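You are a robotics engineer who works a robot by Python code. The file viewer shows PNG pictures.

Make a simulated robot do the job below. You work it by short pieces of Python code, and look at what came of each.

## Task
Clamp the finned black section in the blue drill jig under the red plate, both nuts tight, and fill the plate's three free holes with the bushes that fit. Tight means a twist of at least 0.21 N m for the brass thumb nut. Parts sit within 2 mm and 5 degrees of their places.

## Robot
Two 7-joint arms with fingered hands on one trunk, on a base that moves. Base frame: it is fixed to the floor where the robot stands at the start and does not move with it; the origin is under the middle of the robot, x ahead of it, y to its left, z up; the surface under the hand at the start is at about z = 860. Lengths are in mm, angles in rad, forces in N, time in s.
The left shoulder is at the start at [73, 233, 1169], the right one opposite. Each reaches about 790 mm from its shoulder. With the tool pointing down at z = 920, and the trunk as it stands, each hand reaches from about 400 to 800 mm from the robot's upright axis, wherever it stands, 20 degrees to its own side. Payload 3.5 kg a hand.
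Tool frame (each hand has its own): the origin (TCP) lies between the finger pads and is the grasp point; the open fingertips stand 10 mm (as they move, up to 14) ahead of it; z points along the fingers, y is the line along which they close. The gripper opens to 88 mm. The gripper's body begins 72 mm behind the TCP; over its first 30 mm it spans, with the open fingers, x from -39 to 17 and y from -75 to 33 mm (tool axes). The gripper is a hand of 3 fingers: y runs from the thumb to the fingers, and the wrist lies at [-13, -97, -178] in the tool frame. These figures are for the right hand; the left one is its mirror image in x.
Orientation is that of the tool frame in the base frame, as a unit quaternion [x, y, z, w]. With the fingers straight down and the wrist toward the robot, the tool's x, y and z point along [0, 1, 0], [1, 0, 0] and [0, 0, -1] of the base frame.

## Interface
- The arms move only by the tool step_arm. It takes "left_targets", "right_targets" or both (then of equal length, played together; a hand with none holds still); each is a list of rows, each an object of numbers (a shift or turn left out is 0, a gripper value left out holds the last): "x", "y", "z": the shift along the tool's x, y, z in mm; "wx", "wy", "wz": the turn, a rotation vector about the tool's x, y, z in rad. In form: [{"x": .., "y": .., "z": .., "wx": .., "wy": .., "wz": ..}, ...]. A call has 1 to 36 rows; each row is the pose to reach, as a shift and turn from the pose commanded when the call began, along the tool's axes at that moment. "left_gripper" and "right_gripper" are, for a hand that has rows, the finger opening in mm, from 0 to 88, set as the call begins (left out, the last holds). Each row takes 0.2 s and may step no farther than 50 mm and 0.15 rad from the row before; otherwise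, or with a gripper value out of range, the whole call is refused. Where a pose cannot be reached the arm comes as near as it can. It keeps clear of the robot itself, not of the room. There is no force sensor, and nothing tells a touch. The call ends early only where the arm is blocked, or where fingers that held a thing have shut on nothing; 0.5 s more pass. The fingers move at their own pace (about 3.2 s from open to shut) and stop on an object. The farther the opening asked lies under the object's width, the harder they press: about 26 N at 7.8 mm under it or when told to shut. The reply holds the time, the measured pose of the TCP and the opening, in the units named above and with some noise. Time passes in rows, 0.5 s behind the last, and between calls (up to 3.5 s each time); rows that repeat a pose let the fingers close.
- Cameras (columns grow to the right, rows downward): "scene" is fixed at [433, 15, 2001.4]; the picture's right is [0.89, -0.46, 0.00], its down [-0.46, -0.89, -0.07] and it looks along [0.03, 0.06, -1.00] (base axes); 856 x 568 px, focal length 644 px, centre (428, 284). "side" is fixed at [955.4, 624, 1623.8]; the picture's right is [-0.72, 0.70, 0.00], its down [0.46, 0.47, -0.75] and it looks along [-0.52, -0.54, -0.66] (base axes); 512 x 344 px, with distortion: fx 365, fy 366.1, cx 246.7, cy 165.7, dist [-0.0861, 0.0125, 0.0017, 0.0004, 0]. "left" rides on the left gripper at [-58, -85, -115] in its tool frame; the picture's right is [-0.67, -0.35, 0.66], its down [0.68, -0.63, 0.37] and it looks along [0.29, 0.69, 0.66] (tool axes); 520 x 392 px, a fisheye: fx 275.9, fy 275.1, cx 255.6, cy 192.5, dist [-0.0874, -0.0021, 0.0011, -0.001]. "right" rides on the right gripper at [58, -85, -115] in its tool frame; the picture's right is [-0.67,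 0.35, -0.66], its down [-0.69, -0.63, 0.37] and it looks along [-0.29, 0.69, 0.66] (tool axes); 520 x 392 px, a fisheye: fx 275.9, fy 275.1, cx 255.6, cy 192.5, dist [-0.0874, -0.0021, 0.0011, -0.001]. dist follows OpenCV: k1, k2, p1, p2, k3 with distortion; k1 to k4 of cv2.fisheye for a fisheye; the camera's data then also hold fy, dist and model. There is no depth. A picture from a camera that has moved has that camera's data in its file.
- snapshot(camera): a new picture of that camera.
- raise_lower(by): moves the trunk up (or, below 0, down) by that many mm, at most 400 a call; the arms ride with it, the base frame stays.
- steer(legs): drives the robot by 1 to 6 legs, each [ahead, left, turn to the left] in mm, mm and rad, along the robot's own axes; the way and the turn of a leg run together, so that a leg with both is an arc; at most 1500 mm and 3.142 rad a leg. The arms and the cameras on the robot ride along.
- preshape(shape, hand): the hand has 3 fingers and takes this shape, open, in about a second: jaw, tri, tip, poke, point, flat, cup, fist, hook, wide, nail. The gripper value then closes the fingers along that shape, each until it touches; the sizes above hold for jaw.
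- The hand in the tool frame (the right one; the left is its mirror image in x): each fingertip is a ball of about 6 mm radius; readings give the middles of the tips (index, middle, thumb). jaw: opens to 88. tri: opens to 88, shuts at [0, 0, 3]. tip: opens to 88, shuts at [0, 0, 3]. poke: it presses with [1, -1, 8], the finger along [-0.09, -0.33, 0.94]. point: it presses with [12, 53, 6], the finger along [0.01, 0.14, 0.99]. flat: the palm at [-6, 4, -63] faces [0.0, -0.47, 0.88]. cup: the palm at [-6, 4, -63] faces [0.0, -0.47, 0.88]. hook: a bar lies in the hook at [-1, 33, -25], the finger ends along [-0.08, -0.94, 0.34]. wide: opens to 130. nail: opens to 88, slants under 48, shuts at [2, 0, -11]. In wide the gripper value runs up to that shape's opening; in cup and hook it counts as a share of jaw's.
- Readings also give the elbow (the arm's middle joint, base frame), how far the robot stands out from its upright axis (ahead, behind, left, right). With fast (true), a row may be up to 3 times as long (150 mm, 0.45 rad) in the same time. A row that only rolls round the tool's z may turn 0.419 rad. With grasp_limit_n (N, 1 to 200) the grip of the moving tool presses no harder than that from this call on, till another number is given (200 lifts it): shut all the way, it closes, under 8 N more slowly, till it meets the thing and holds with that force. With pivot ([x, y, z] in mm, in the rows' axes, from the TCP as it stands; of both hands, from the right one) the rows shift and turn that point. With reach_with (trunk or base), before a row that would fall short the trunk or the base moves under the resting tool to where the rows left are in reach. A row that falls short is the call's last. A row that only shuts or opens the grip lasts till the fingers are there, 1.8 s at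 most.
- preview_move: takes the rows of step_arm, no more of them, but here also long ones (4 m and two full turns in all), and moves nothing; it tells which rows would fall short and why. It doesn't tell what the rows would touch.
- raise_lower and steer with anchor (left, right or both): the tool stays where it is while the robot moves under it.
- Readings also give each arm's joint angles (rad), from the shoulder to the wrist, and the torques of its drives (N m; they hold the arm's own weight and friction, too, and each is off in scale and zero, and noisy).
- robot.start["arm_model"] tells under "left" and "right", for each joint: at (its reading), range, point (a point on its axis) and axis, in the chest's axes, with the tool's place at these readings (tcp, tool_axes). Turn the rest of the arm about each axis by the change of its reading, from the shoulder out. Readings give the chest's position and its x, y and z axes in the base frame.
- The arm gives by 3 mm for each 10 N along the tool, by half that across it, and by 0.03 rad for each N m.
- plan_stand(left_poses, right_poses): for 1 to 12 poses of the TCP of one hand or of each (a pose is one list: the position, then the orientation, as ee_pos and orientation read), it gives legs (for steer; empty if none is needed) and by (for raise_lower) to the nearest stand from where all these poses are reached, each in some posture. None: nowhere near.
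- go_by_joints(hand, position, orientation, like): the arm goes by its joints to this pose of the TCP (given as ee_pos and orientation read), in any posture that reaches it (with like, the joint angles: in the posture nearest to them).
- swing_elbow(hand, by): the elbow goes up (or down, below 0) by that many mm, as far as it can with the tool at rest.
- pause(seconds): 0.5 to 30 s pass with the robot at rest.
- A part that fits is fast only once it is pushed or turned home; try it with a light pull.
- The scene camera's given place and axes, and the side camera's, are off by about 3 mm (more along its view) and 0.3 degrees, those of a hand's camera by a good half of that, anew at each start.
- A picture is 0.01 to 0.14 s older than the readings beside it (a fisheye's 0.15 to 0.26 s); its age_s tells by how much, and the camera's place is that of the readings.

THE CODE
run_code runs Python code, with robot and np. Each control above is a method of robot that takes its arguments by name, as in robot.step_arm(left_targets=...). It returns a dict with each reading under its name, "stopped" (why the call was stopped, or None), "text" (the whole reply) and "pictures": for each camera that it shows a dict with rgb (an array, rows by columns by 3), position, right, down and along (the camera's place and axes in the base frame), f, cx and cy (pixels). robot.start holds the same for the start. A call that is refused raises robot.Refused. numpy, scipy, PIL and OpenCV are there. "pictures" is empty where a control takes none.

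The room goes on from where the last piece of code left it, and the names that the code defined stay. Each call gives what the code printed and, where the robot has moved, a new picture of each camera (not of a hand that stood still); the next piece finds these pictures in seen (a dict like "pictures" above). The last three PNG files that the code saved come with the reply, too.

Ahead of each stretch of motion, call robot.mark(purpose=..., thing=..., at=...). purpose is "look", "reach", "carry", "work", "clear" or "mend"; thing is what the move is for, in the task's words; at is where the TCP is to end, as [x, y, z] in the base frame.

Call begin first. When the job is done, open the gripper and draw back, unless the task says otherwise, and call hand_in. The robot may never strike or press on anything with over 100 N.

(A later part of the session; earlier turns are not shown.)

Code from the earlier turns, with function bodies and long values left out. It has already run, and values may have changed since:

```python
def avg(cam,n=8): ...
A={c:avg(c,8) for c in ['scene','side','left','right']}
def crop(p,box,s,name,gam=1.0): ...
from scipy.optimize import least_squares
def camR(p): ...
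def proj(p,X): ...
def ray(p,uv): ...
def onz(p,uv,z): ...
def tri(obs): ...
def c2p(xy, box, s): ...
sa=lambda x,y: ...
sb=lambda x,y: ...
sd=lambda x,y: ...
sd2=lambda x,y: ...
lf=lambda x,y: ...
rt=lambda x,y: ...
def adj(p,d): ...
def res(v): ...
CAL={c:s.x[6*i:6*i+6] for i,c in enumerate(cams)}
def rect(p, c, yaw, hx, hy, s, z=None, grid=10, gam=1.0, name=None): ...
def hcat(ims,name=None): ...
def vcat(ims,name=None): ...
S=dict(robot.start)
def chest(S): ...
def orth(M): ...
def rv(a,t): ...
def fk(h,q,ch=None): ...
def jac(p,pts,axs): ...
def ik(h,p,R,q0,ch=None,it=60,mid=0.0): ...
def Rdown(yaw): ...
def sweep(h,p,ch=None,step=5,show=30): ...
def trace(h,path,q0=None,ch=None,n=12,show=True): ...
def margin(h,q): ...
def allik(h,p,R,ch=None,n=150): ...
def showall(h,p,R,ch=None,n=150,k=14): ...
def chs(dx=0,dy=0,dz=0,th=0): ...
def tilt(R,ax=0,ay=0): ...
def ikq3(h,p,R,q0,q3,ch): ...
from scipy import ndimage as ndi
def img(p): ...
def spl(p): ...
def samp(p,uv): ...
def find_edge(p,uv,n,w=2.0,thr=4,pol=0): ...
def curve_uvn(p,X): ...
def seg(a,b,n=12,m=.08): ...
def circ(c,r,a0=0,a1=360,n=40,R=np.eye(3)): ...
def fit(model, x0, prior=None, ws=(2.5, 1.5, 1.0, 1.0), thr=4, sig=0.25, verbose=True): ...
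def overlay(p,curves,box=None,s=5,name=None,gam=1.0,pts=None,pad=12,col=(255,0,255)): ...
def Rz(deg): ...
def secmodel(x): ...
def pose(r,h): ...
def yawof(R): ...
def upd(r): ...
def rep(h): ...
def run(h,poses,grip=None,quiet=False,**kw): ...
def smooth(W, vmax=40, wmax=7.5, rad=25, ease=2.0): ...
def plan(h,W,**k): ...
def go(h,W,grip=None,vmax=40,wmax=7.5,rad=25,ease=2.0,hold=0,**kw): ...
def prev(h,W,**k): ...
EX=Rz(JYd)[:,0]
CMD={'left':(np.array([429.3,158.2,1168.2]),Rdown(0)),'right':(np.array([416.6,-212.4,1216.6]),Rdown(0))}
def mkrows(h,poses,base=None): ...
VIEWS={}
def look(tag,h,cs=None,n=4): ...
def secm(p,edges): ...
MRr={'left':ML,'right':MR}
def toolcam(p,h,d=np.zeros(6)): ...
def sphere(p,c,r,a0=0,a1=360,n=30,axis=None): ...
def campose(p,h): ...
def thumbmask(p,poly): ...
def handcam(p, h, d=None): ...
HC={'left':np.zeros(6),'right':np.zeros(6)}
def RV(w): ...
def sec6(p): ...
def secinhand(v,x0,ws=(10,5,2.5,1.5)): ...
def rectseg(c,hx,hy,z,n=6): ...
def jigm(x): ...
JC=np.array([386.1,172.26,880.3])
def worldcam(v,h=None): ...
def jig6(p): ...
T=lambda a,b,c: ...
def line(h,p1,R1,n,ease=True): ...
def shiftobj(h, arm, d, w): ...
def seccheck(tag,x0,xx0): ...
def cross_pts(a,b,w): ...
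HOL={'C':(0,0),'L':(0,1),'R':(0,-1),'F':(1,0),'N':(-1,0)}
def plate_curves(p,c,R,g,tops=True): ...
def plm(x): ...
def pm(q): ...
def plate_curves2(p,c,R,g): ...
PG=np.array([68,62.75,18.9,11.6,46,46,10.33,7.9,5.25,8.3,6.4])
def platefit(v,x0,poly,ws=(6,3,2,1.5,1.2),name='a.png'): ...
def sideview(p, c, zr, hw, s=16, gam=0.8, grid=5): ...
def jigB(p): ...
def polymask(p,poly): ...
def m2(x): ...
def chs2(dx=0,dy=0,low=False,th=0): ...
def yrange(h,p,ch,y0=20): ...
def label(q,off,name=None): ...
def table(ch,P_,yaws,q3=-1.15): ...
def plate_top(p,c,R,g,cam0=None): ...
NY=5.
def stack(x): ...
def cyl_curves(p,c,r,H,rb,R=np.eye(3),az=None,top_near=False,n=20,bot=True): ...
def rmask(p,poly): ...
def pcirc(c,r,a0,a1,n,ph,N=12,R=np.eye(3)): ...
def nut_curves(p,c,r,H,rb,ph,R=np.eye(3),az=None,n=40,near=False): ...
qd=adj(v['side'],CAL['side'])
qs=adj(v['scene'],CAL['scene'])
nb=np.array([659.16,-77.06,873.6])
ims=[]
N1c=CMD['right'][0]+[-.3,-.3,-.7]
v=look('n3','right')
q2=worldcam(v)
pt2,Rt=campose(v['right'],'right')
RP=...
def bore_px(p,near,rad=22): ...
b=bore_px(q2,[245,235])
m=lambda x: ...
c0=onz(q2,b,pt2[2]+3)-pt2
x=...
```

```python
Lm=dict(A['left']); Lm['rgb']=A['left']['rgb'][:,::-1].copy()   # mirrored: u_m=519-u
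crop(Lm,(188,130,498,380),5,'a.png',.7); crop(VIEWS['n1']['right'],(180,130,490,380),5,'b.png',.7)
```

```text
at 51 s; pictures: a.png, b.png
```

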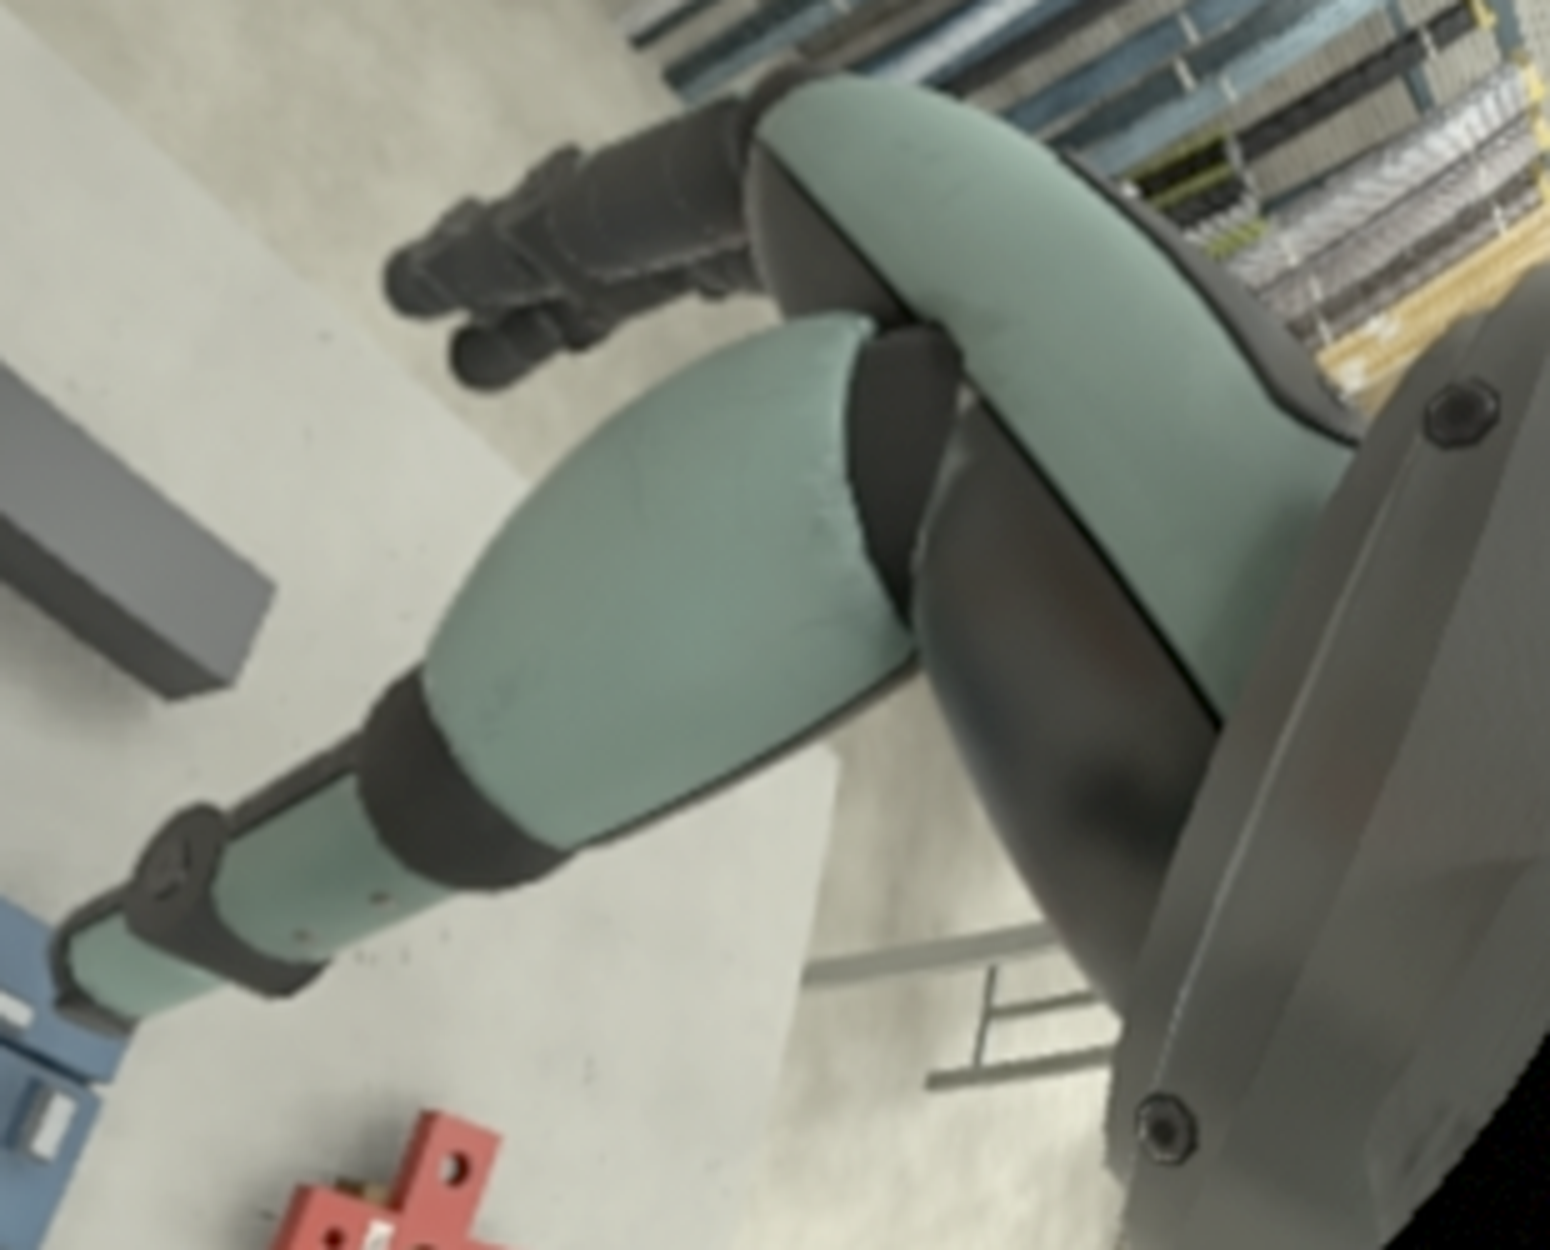

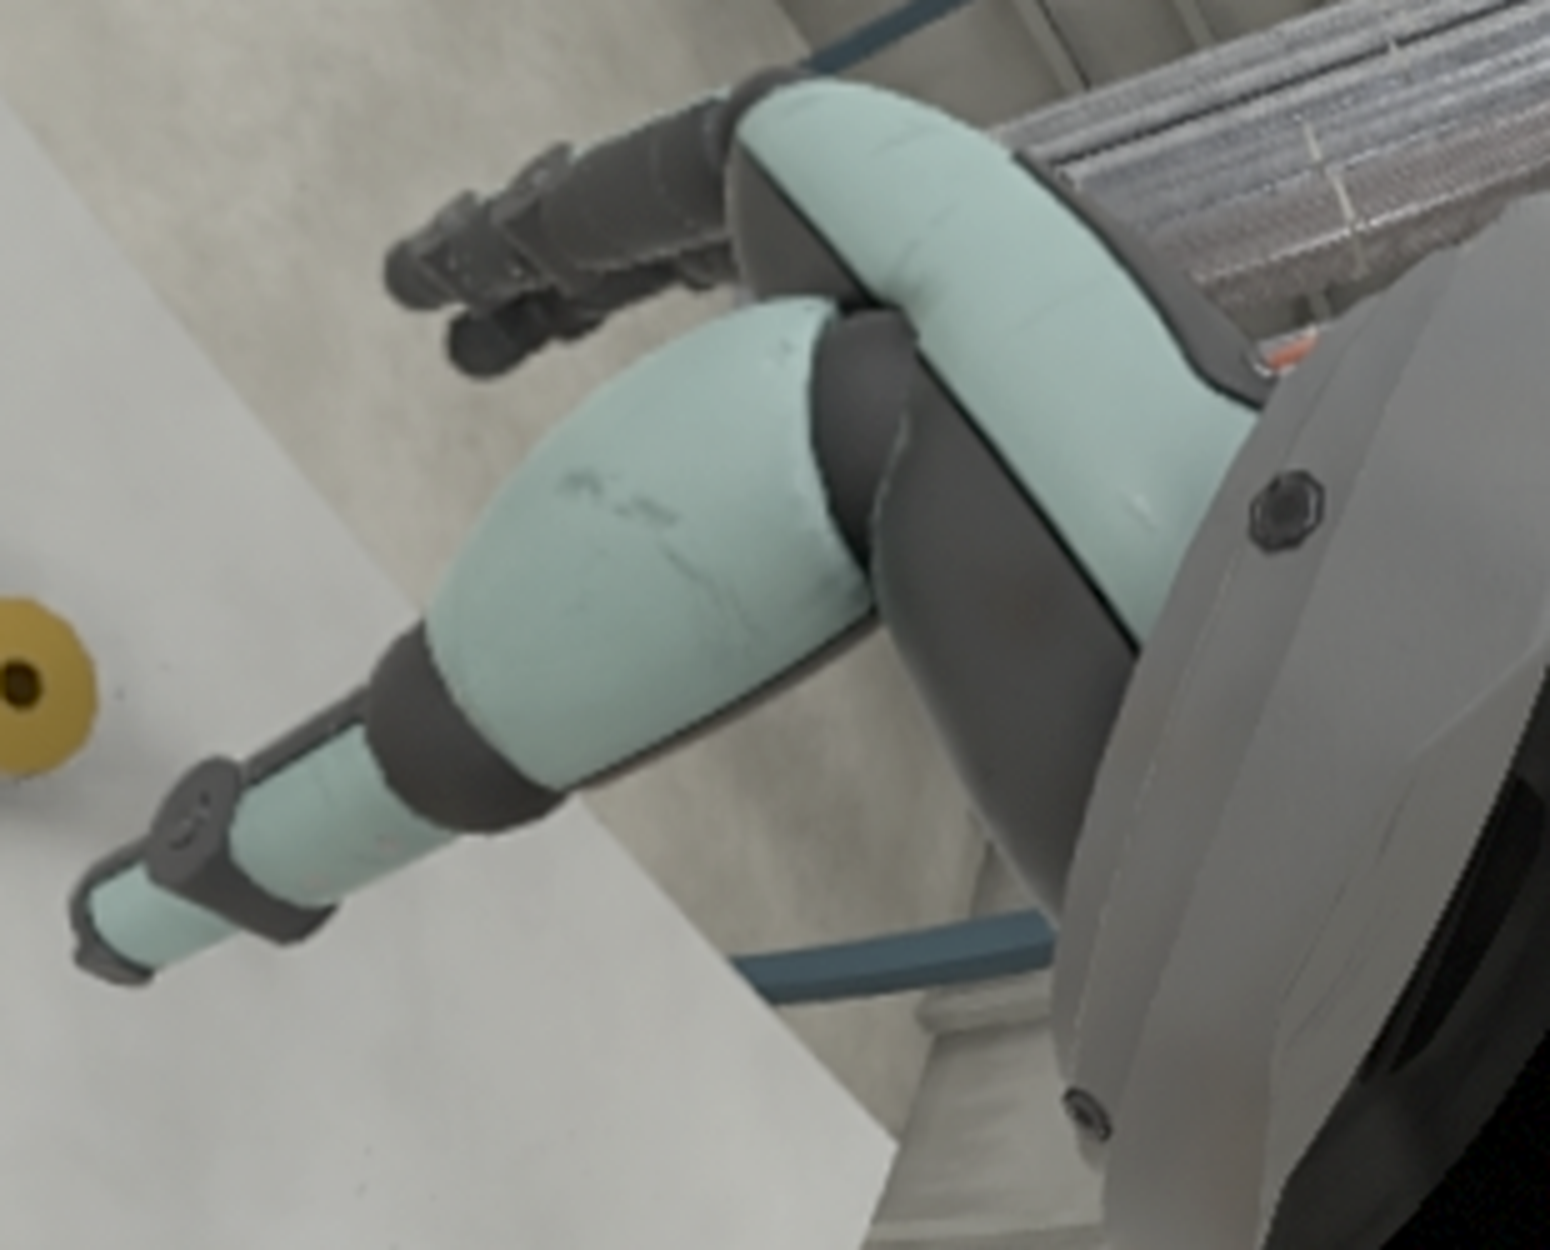

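```python
tl=toolcam(A['left'],'left',HC['left'])
cor=[((416,284),(415,276),186),((484,357),(480,346),192),((73,960),(90,915),134),((174,868),(192,820),118),((277,996),(288,943),122),((353,772),(362,724),100),((562,849),(557,790),90),((757,137),(737,133),125),((872,322),(836,310),95)]
Xs=[];Us=[]
for a,b,D in cor:
    u=c2p(a,(188,130),5); u[0]=519-u[0]; X=tl['position']+ray(tl,u)*(D-2); Xs.append(X*[-1,1,1]); Us.append(c2p(b,(180,130),5))
Xs=np.array(Xs);Us=np.array(Us); print(Xs)
s=least_squares(lambda d:np.r_[(proj(toolcam(A['right'],'right',d),Xs)-Us).ravel()/.5,d[3:]/.004],np.zeros(6),x_scale='jac')
print(s.x*[1,1,1,57.3,57.3,57.3],MRr['right']@s.x[:3],s.fun.round(1))
HC['right']=np.r_[s.x[:3],s.x[3:]]
q2=worldcam(v); thumbmask(q2,RP)
x=fit(m,[0,6,5,11,16,-4,1],prior=[9,9,9,.1,30,20,20],ws=(4,3,2,1.5,1),thr=3)
c=Rt.T@x[:3]; print('tool frame',c,'axis',Rt.T@RV([x[5],x[6],0])[:,2],[np.linalg.norm(np.array(t)[:2]-c[:2]).round(1) for t in S['right_fingertips']])
v2=VIEWS['n2']; qq2=worldcam(v2); p_,R_=campose(v2['right'],'right'); thumbmask(qq2,RP)
x_=fit(lambda x:nut_curves(qq2,p_+x[:3],15,11,4.1,x[3],az=150),[-3,0,3,0],ws=(4,3,2,1.5,1),thr=3); print(R_.T@x_[:3],p_+x_[:3])
```

```text
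[[  6.04  48.36   2.44]
 [ -8.71  49.21   3.48]
 [  4.25 -52.75   1.92]
 [  8.86 -45.51 -16.75]
 [ -4.93 -50.73 -18.05]
 [ 11.64 -40.43 -40.05]
 [  5.13 -45.07 -56.21]
 [ 13.8   19.31 -64.48]
 [ 11.66 -12.2  -78.14]]
[ 3.19 -5.17 -3.95 -0.05 -0.21  0.18] [-1.35 -0.38 -7.11] [ 0.2 -0.1  0.2 -0.1  1.2 -0.1 -0.2  0.5 -0.2  0.4 -0.4 -0.2 -1.1 -0.1 -0.1  1.4  0.8 -1.3 -0.2 -0.9  0.8]
fit [ 0.16  6.58  6.31 11.02 15.86 -4.14  0.76] 
 sd [0.21 0.11 0.26 0.09 0.72 0.41 0.44] n 100 med px 0.112
tool frame [ 6.53  0.7  -6.32] axis [ 0.07  0.02 -1.  ] [np.float64(16.3), np.float64(18.2), np.float64(17.5)]
fit [-3.88  0.29  3.57 -0.26] 
 sd [0.19 0.09 0.23 0.77] n 74 med px 0.096
[ 0.61 -3.85 -3.55] [655.98 -77.02 875.36]
at 51 s; pictures: none, as the robot has not moved
```

```python
robot.mark(purpose='mend',thing='brass thumb nut',at=(N1c+[0,7,1.5]).tolist())
r=run('right',[CMD['right']],grip=40)
def nutfit(v,near=(243,240),tilt=.3,poly=None,show=True,z0=3,extra=None,ph0=None):
    q=worldcam(v,'right'); pt,Rt=campose(v['right'],'right'); b=bore_px(q,near,30)
    a=img(q); yl=((a[...,0]-a[...,2])>0.35*a[...,0])&(a[...,1]>0.6*a[...,0])
    tt=proj(q,pt+Rt@np.array(v['S']['right_fingertips'][2]))
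    thumbmask(q,poly or [tt+(-12,-8),tt+(4,-14),tt+(14,-16),(258,258),(266,250),(275,225),(300,200),(520,200),(520,392),(400,392),(290,302),(240,306),tt+(-12,14)])
    c0=onz(q,b,pt[2]+z0)-pt; d=q['position']-pt-c0; az=np.degrees(np.arctan2(d[1],d[0]))
    m=lambda x:nut_curves(q,pt+x[:3],15,11.05,4.1,x[3],R=RV([x[4],x[5],0]),az=az)
    res_=[]
    for ph in (0,10,20):
        x=fit(m,np.r_[c0,ph,0,0],prior=[9,9,9,30,tilt,tilt],ws=(3,2,1.5,1),thr=3,verbose=False)
        e=np.concatenate([np.minimum(np.abs(((proj(p,X)-e_)*n).sum(1)),.5)*ok+.5*~ok for (p,X),(e_,n,ok) in zip(m(x),fit.M)]); res_.append((e.mean(),x))
    e,x=min(res_,key=lambda t:t[0])
    print('nut: rel',x[:3],'tool',Rt.T@x[:3],'phase %.1f'%(x[3]%30),'tilt',x[4:],'world',pt+x[:3],'res %.2f'%e)
    if show: overlay(q,[X for p,X in m(x)]+[sphere(q,pt+Rt@t,5.5,n=14) for t in v['S']['right_fingertips']],s=8,name='a.png',gam=.8,pad=25)
    return x
v=look('n4','right'); x=nutfit(v,tilt=3)
```

```text
t=52.7 right pos [659.3 -75.9 869.3] yaw 4.8 err [ 0.7  1.4 -0.7] rot [-0.17  0.15 -0.22] open 41.5 stopped None
   q [ 1.09  0.57 -1.13  0.88  1.13 -0.85  0.83] tq [20.57  6.82  2.68  1.68 -0.1   0.24  0.07] tips [[5.0, 27.3, 3.3], [-8.7, 25.4, 2.8], [0.1, -26.9, 1.8]]
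nut: rel [-0.29  7.27  5.94] tool [ 7.26  0.29 -5.96] phase 13.3 tilt [ 0.8 -1.2] world [657.75 -71.43 877.17] res 0.17
at 53 s; pictures: scene, right, side, a.png
```

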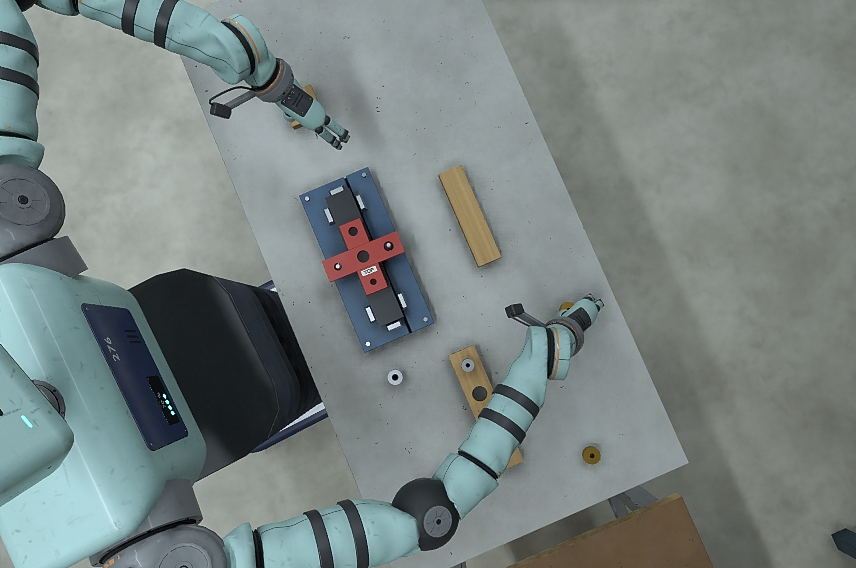

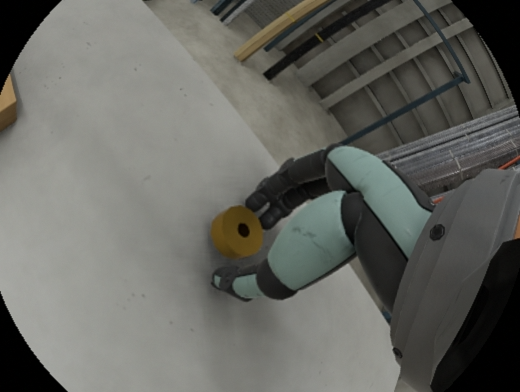

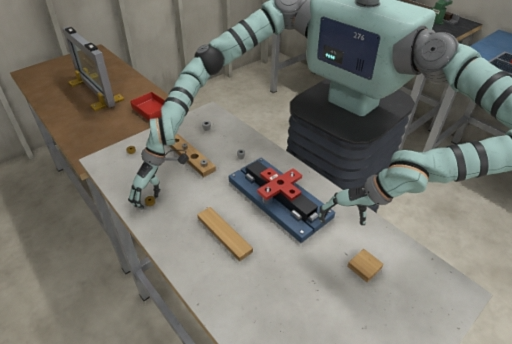

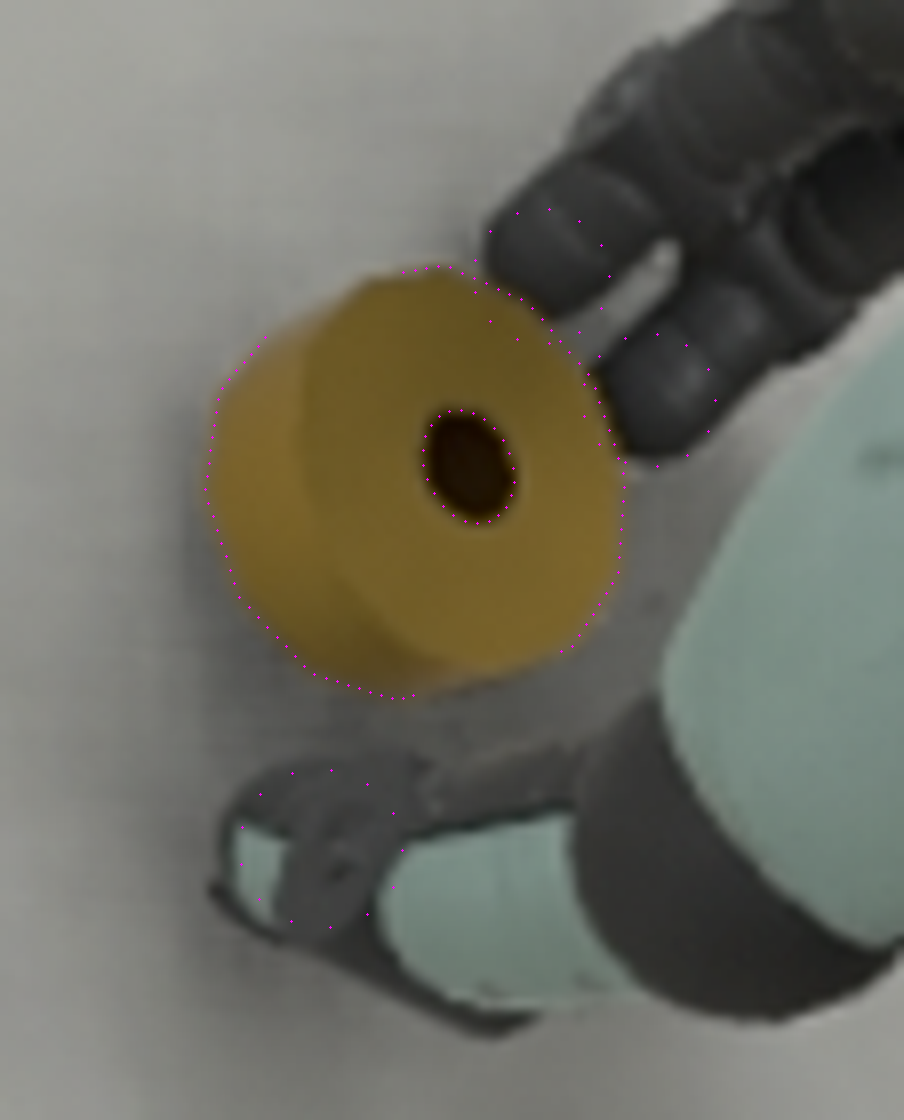

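```python
p0,R0=CMD['right']; N1c=p0+R0@[8.3,.6,-2.3]
robot.mark(purpose='mend',thing='brass thumb nut',at=N1c.tolist())
r=run('right',line('right',N1c,R0,2),quiet=True)
v=look('n5','right',['right'],3); x=nutfit(v,show=False)
r=run('right',[CMD['right']],grip=0,grasp_limit_n=14)
v=look('n6','right'); x=nutfit(v,tilt=3)
```

```text
nut: rel [-0.74  2.41  5.18] tool [ 2.45 -0.56 -5.19] phase 12.5 tilt [ 0.14 -0.3 ] world [658.69 -67.01 879.21] res 0.22
t=55.1 right pos [658.4 -67.  872.7] yaw 4.8 err [-0.07  1.98  0.4 ] rot [-0.17  0.15 -0.22] open 22.5 stopped None
   q [ 1.09  0.56 -1.13  0.89  1.11 -0.86  0.85] tq [20.62  6.64  2.7   1.67 -0.08  0.1   0.07] tips [[4.7, 18.3, 3.6], [-9.4, 17.3, 2.8], [0.3, -17.0, 2.0]]
nut: rel [ 1.6  -0.03  4.28] tool [-0.18  1.58 -4.28] phase 13.8 tilt [-0.06  0.81] world [660.99 -69.51 878.23] res 0.26
at 55 s; pictures: scene, right, side, a.png
```

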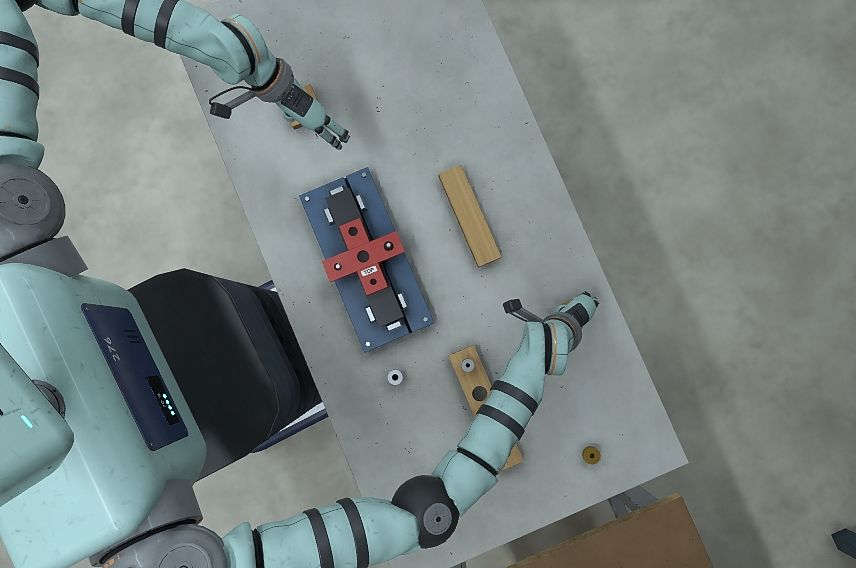

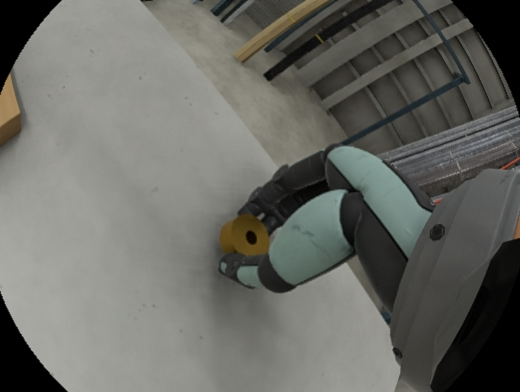

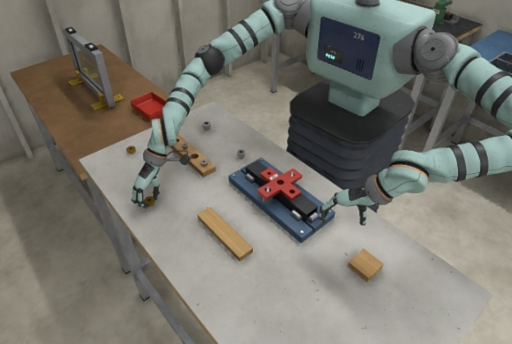

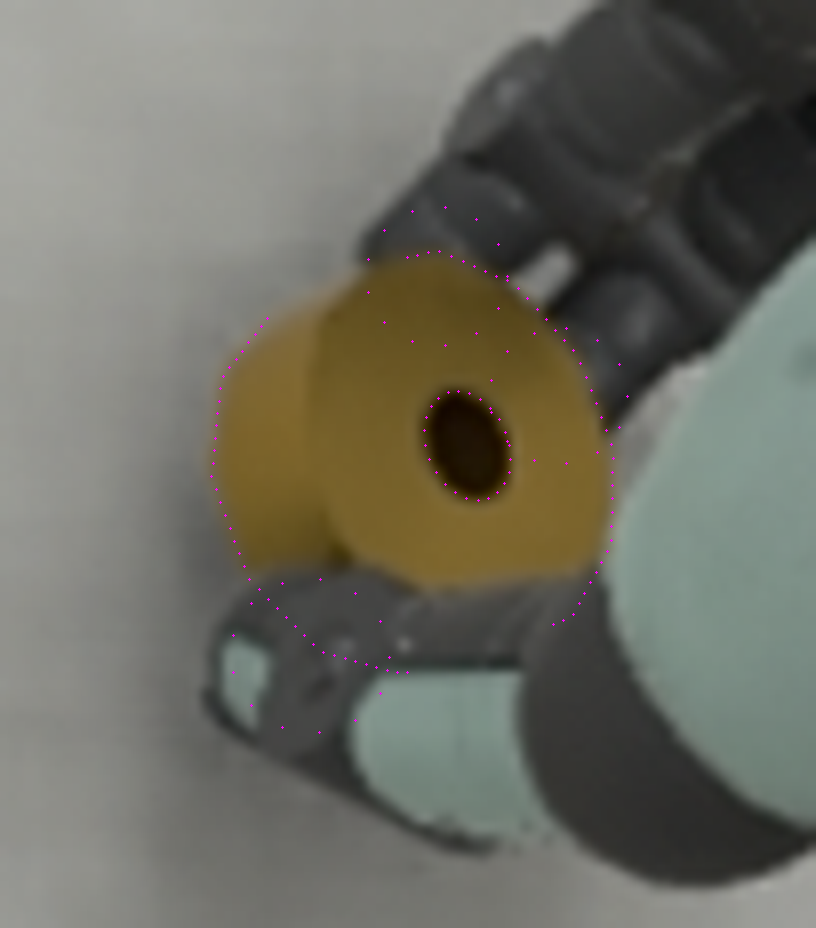

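```python
v=look('n6b','right',['right'],4); x=nutfit(v,tilt=3,show=False)
SF_=JC+46*EX+[0,0,52.5]; SN_=JC-46*EX+[0,0,52.5]
H1=SF_+[0,0,2+10.2+22]
for ymax,ymin in [(175,-10),(190,-20)]:
    prev('right',[(N1c+[0,0,40],NY),(N1c+[-60,60,110],NY+25),(H1+[10,-10,22],ymax-8),(H1,ymax),(H1-[0,0,28],ymax),(H1-[0,0,28],ymin),(H1-[0,0,28],ymax),(H1-[0,0,30],ymin)])
```

```text
nut: rel [ 1.57 -0.01  4.31] tool [-0.16  1.56 -4.31] phase 13.9 tilt [-0.04  0.73] world [660.97 -69.49 878.26] res 0.26
99 rows: every row is in reach
111 rows: every row is in reach
at 55 s; pictures: scene, side
```

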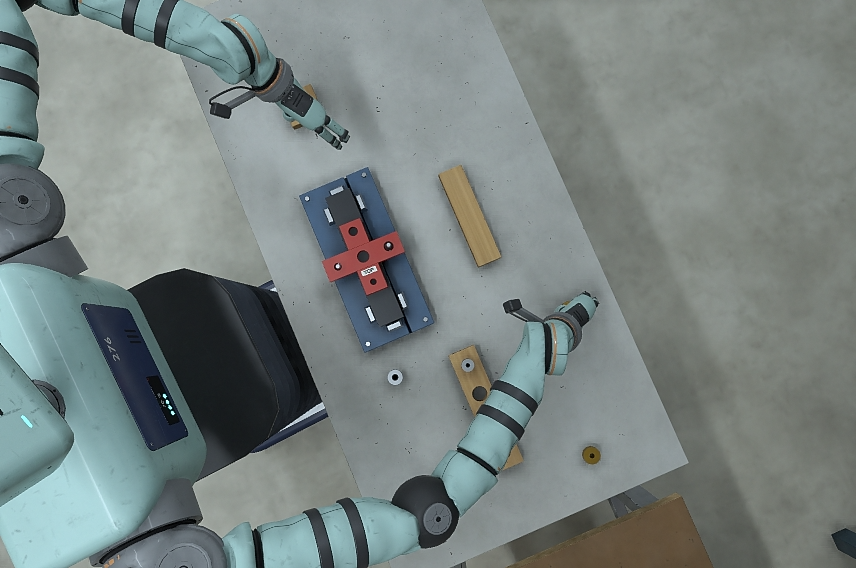

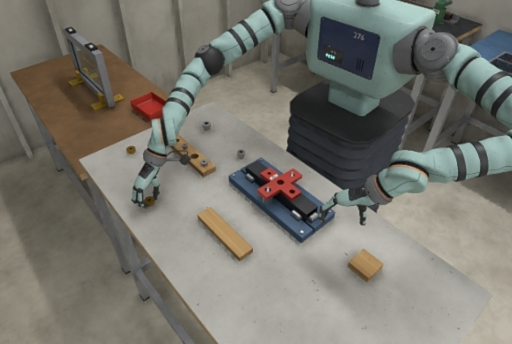

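```python
Y1=175.
NT=np.array([-.2,1.5,-4.3])
H1=SF_+[0,0,2+10.2+22]-Rdown(Y1)@[NT[0],NT[1],0]
W=[(N1c+[0,0,40],NY),(N1c+[-60,60,110],NY+25),(H1+[10,-10,22],Y1-8),(H1,Y1)]
prev('right',W,vmax=30,wmax=8)
robot.mark(purpose='carry',thing='brass thumb nut',at=(H1-[0,0,24]).tolist())
r=go('right',W,vmax=30,wmax=8)
```

```text
25 rows: every row is in reach
t=60.7 right pos [433.8 168.6 967. ] yaw 175.1 err [ 0.34 -0.07  0.  ] rot [-0.25 -0.07  0.06] open 21.9 stopped None
   q [ 1.38  0.07 -1.09  0.72  2.63 -2.37 -1.22] tq [19.88  4.55  2.18  2.14  0.25  0.16  0.13] tips [[4.7, 17.9, 3.0], [-9.0, 16.2, 2.9], [-1.1, -18.6, 0.8]]
at 61 s; pictures: scene, right, side
```

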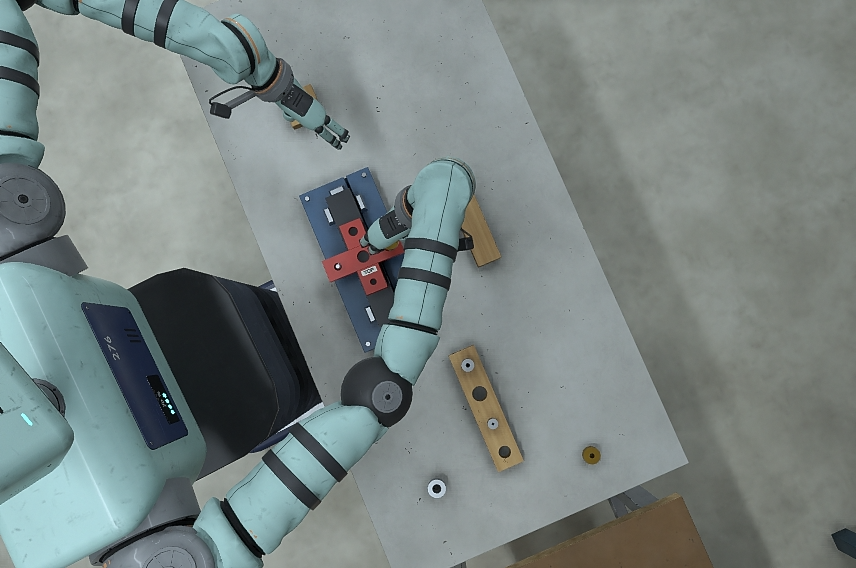

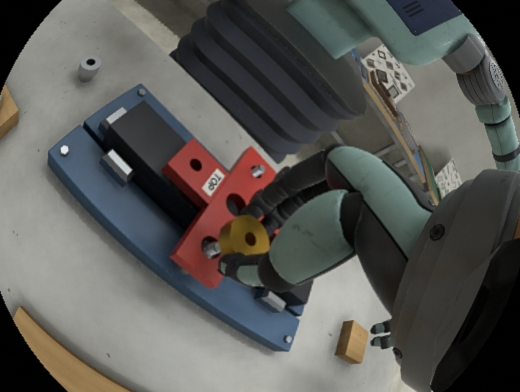

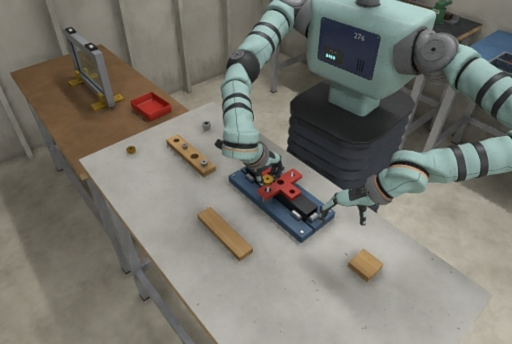

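```python
v=look('n7','right',['right','left','scene','side'],5); xn=nutfit(v,tilt=3)
hcat([crop(v['right'],(120,130,300,330),5,None,.8),crop(v['left'],(230,0,400,120),6,None,.8)],'b.png')
```

```text
nut: rel [-0.07 -0.14  4.7 ] tool [ 0.16  0.05 -4.7 ] phase 26.8 tilt [0.1  0.65] world [434.86 168.16 973.15] res 0.27
at 61 s; pictures: a.png, b.png
```

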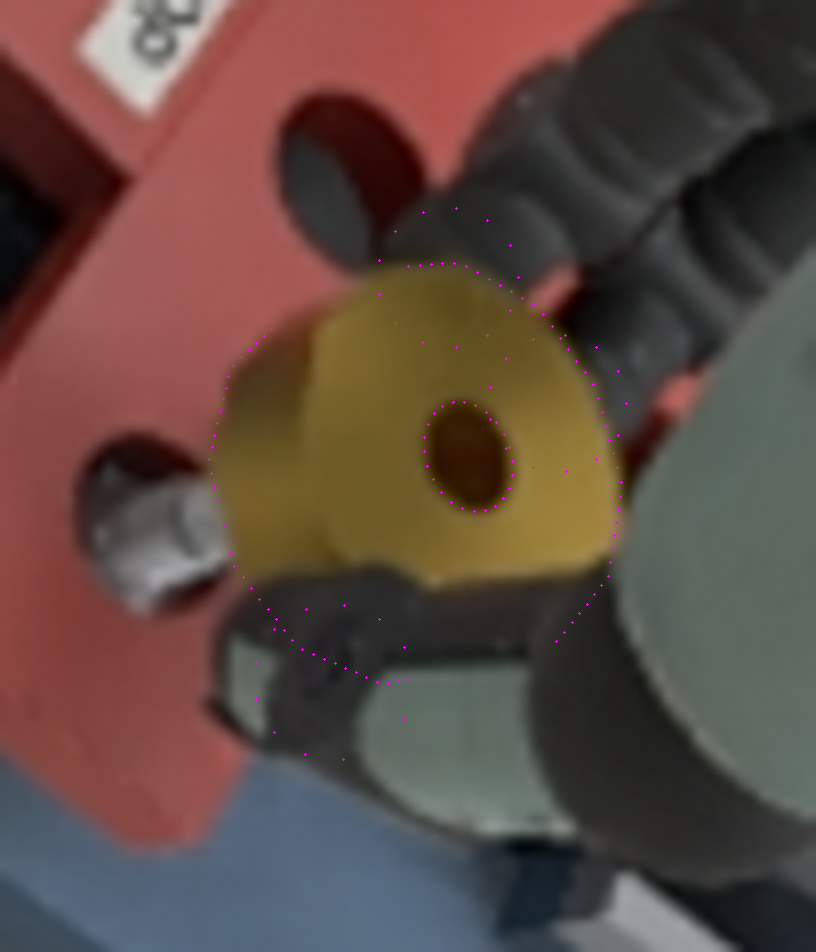

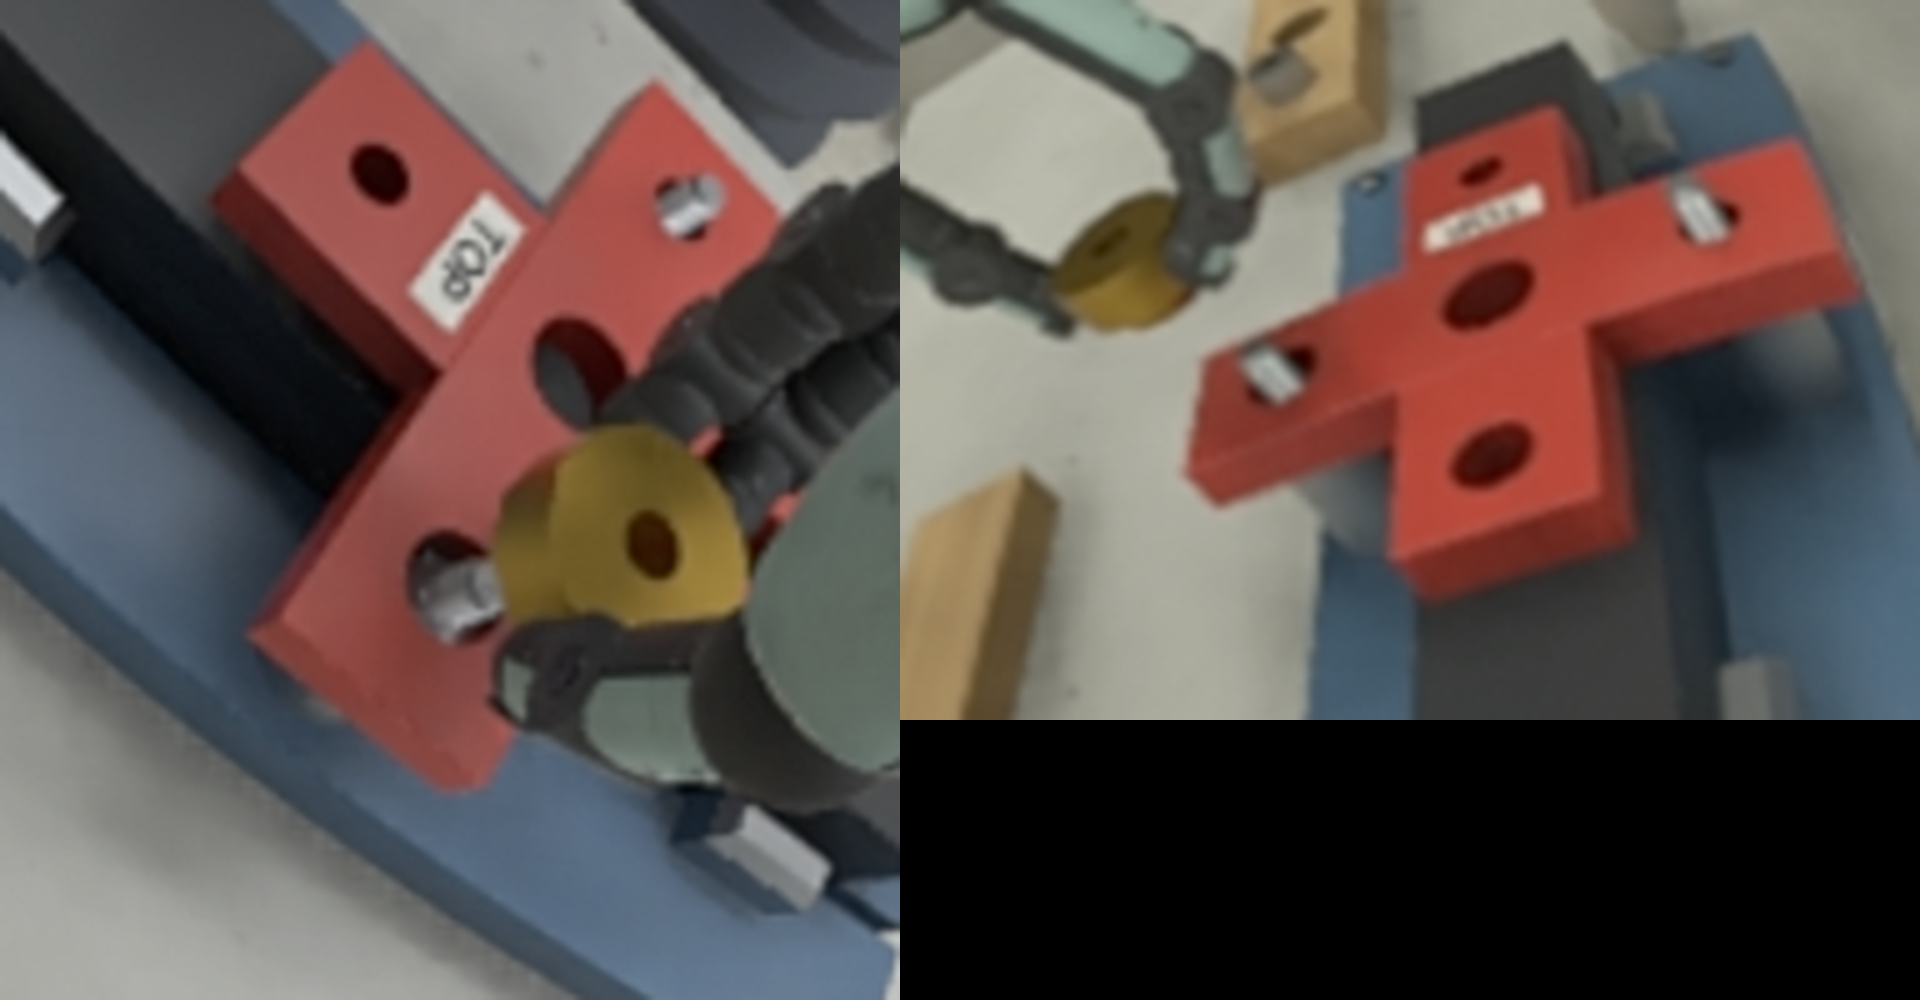

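```python
PLC=np.array([385.55,172.12,923.7]); PLY=-5.0; PG[3]=11.8
def isred(c): return (c[...,0]>1.45*c[...,1])&(c[...,0]>1.4*c[...,2])&(c[...,0]>35)&(c[...,1]<1.45*c[...,2]+6)
def plate_edges(p):
    a,b,w,t,hx,hy=PG[:6]; V=cross_pts(a,b,w); R=Rz(PLY); cam=R.T@(p['position']-PLC); L=[]
    Wd=lambda X:X@R.T+PLC
    for i in range(12):
        u,v_=np.array(V[i]),np.array(V[(i+1)%12]); d=v_-u; nrm=np.r_[d[1],-d[0],0]/np.linalg.norm(d)
        top=seg(np.r_[u,0],np.r_[v_,0],14,.1); bot=top-[0,0,t]
        if nrm[:2]@(cam[:2]-u)>0:
            n_=curve_uvn(p,Wd(top))[1][7]; sep=abs((proj(p,Wd(top[7]))-proj(p,Wd(bot[7])))@n_)
            if sep>3.2: L+=[(Wd(top),Wd(top-3*nrm)),(Wd(bot),Wd(bot+[0,0,5]))]
        else: L.append((Wd(top),Wd(top-3.5*nrm)))
    for k,r_ in list(zip(HOL,PG[6:11])):
        if k in HOLES_ON: c=(HOL[k][0]*hx,HOL[k][1]*hy,0); L.append((Wd(circ(c,r_,0,345,24)),Wd(circ(c,r_+3.5,0,345,24))))
    return L
HOLES_ON='CLR'
def register(q,d0=(0,0,0),ws=(5,3,2,1.5,1.2),rot=.15,verbose=True):
    x=np.r_[d0,0,0,0.]; D=lambda x:np.r_[x[:3],np.radians(x[3:])]
    for w in ws:
        p=adj(q,D(x)); Xs=[];Es=[];Ns=[]
        for X,Xi in plate_edges(p):
            uv,n=curve_uvn(p,X); e,ok,b=find_edge(p,uv,n,w,3); ok&=isred(samp(p,proj(p,Xi)+(e-uv)))
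            Xs.append(X[ok]);Es.append(e[ok]);Ns.append(n[ok])
        Xs,Es,Ns=map(np.vstack,(Xs,Es,Ns))
        s=least_squares(lambda x:np.r_[((proj(adj(q,D(x)),Xs)-Es)*Ns).sum(1)/.3,x[3:]/rot*2,(x[:3]-d0)/6],x,loss='soft_l1' if w>2 else 'cauchy',f_scale=1.2,x_scale='jac'); x=s.x
    if verbose: print('reg',x,'n',len(Xs),'med %.2f'%(np.median(np.abs(s.fun))*.3))
    p=adj(q,D(x)); p['regx']=x; p['regX']=Xs; return p
qr=register(worldcam(v,'right'),(-2,0,-3)); ql=register(worldcam(v,'left'),(3,-1,-3))
qd=adj(v['side'],CAL['side']); qs=adj(v['scene'],CAL['scene'])
pt,Rt=campose(v['right'],'right'); c=pt+xn[:3]+qr['regx'][:3]; print('nut by right cam',c,'stud',SF_)
def stud_curves(p,c):
    d=p['position']-c; e=np.array([d[1],-d[0],0]); e/=np.linalg.norm(e)
    return [circ(c,3,n=12)]+[seg(c+s_*4*e-[0,0,2],c+s_*4*e-[0,0,12],8,0) for s_ in (-1,1)]
ims=[]
for p,s_ in ((qr,7),(ql,7)):
    ims.append(overlay(p,[p['regX']]+[X for _,X in nut_curves(p,c,15,11.05,4.1,xn[3],n=20)]+stud_curves(p,SF_)+stud_curves(p,SN_),s=s_,gam=.8,pad=4))
hcat(ims,'a.png')
hcat([overlay(p,[X for _,X in nut_curves(p,c,15,11.05,4.1,xn[3],n=12)]+stud_curves(p,SF_),s=16,gam=.8) for p in (qs,qd)],'b.png')
```

```text
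reg [ 2.79  0.84 -4.41  0.07  0.12  0.13] n 159 med 0.13
reg [ 2.02 -2.94 -0.2   0.44 -0.    0.18] n 281 med 0.21
nut by right cam [437.64 169.   968.74] stud [431.98 169.   932.8 ]
at 61 s; pictures: a.png, b.png
```

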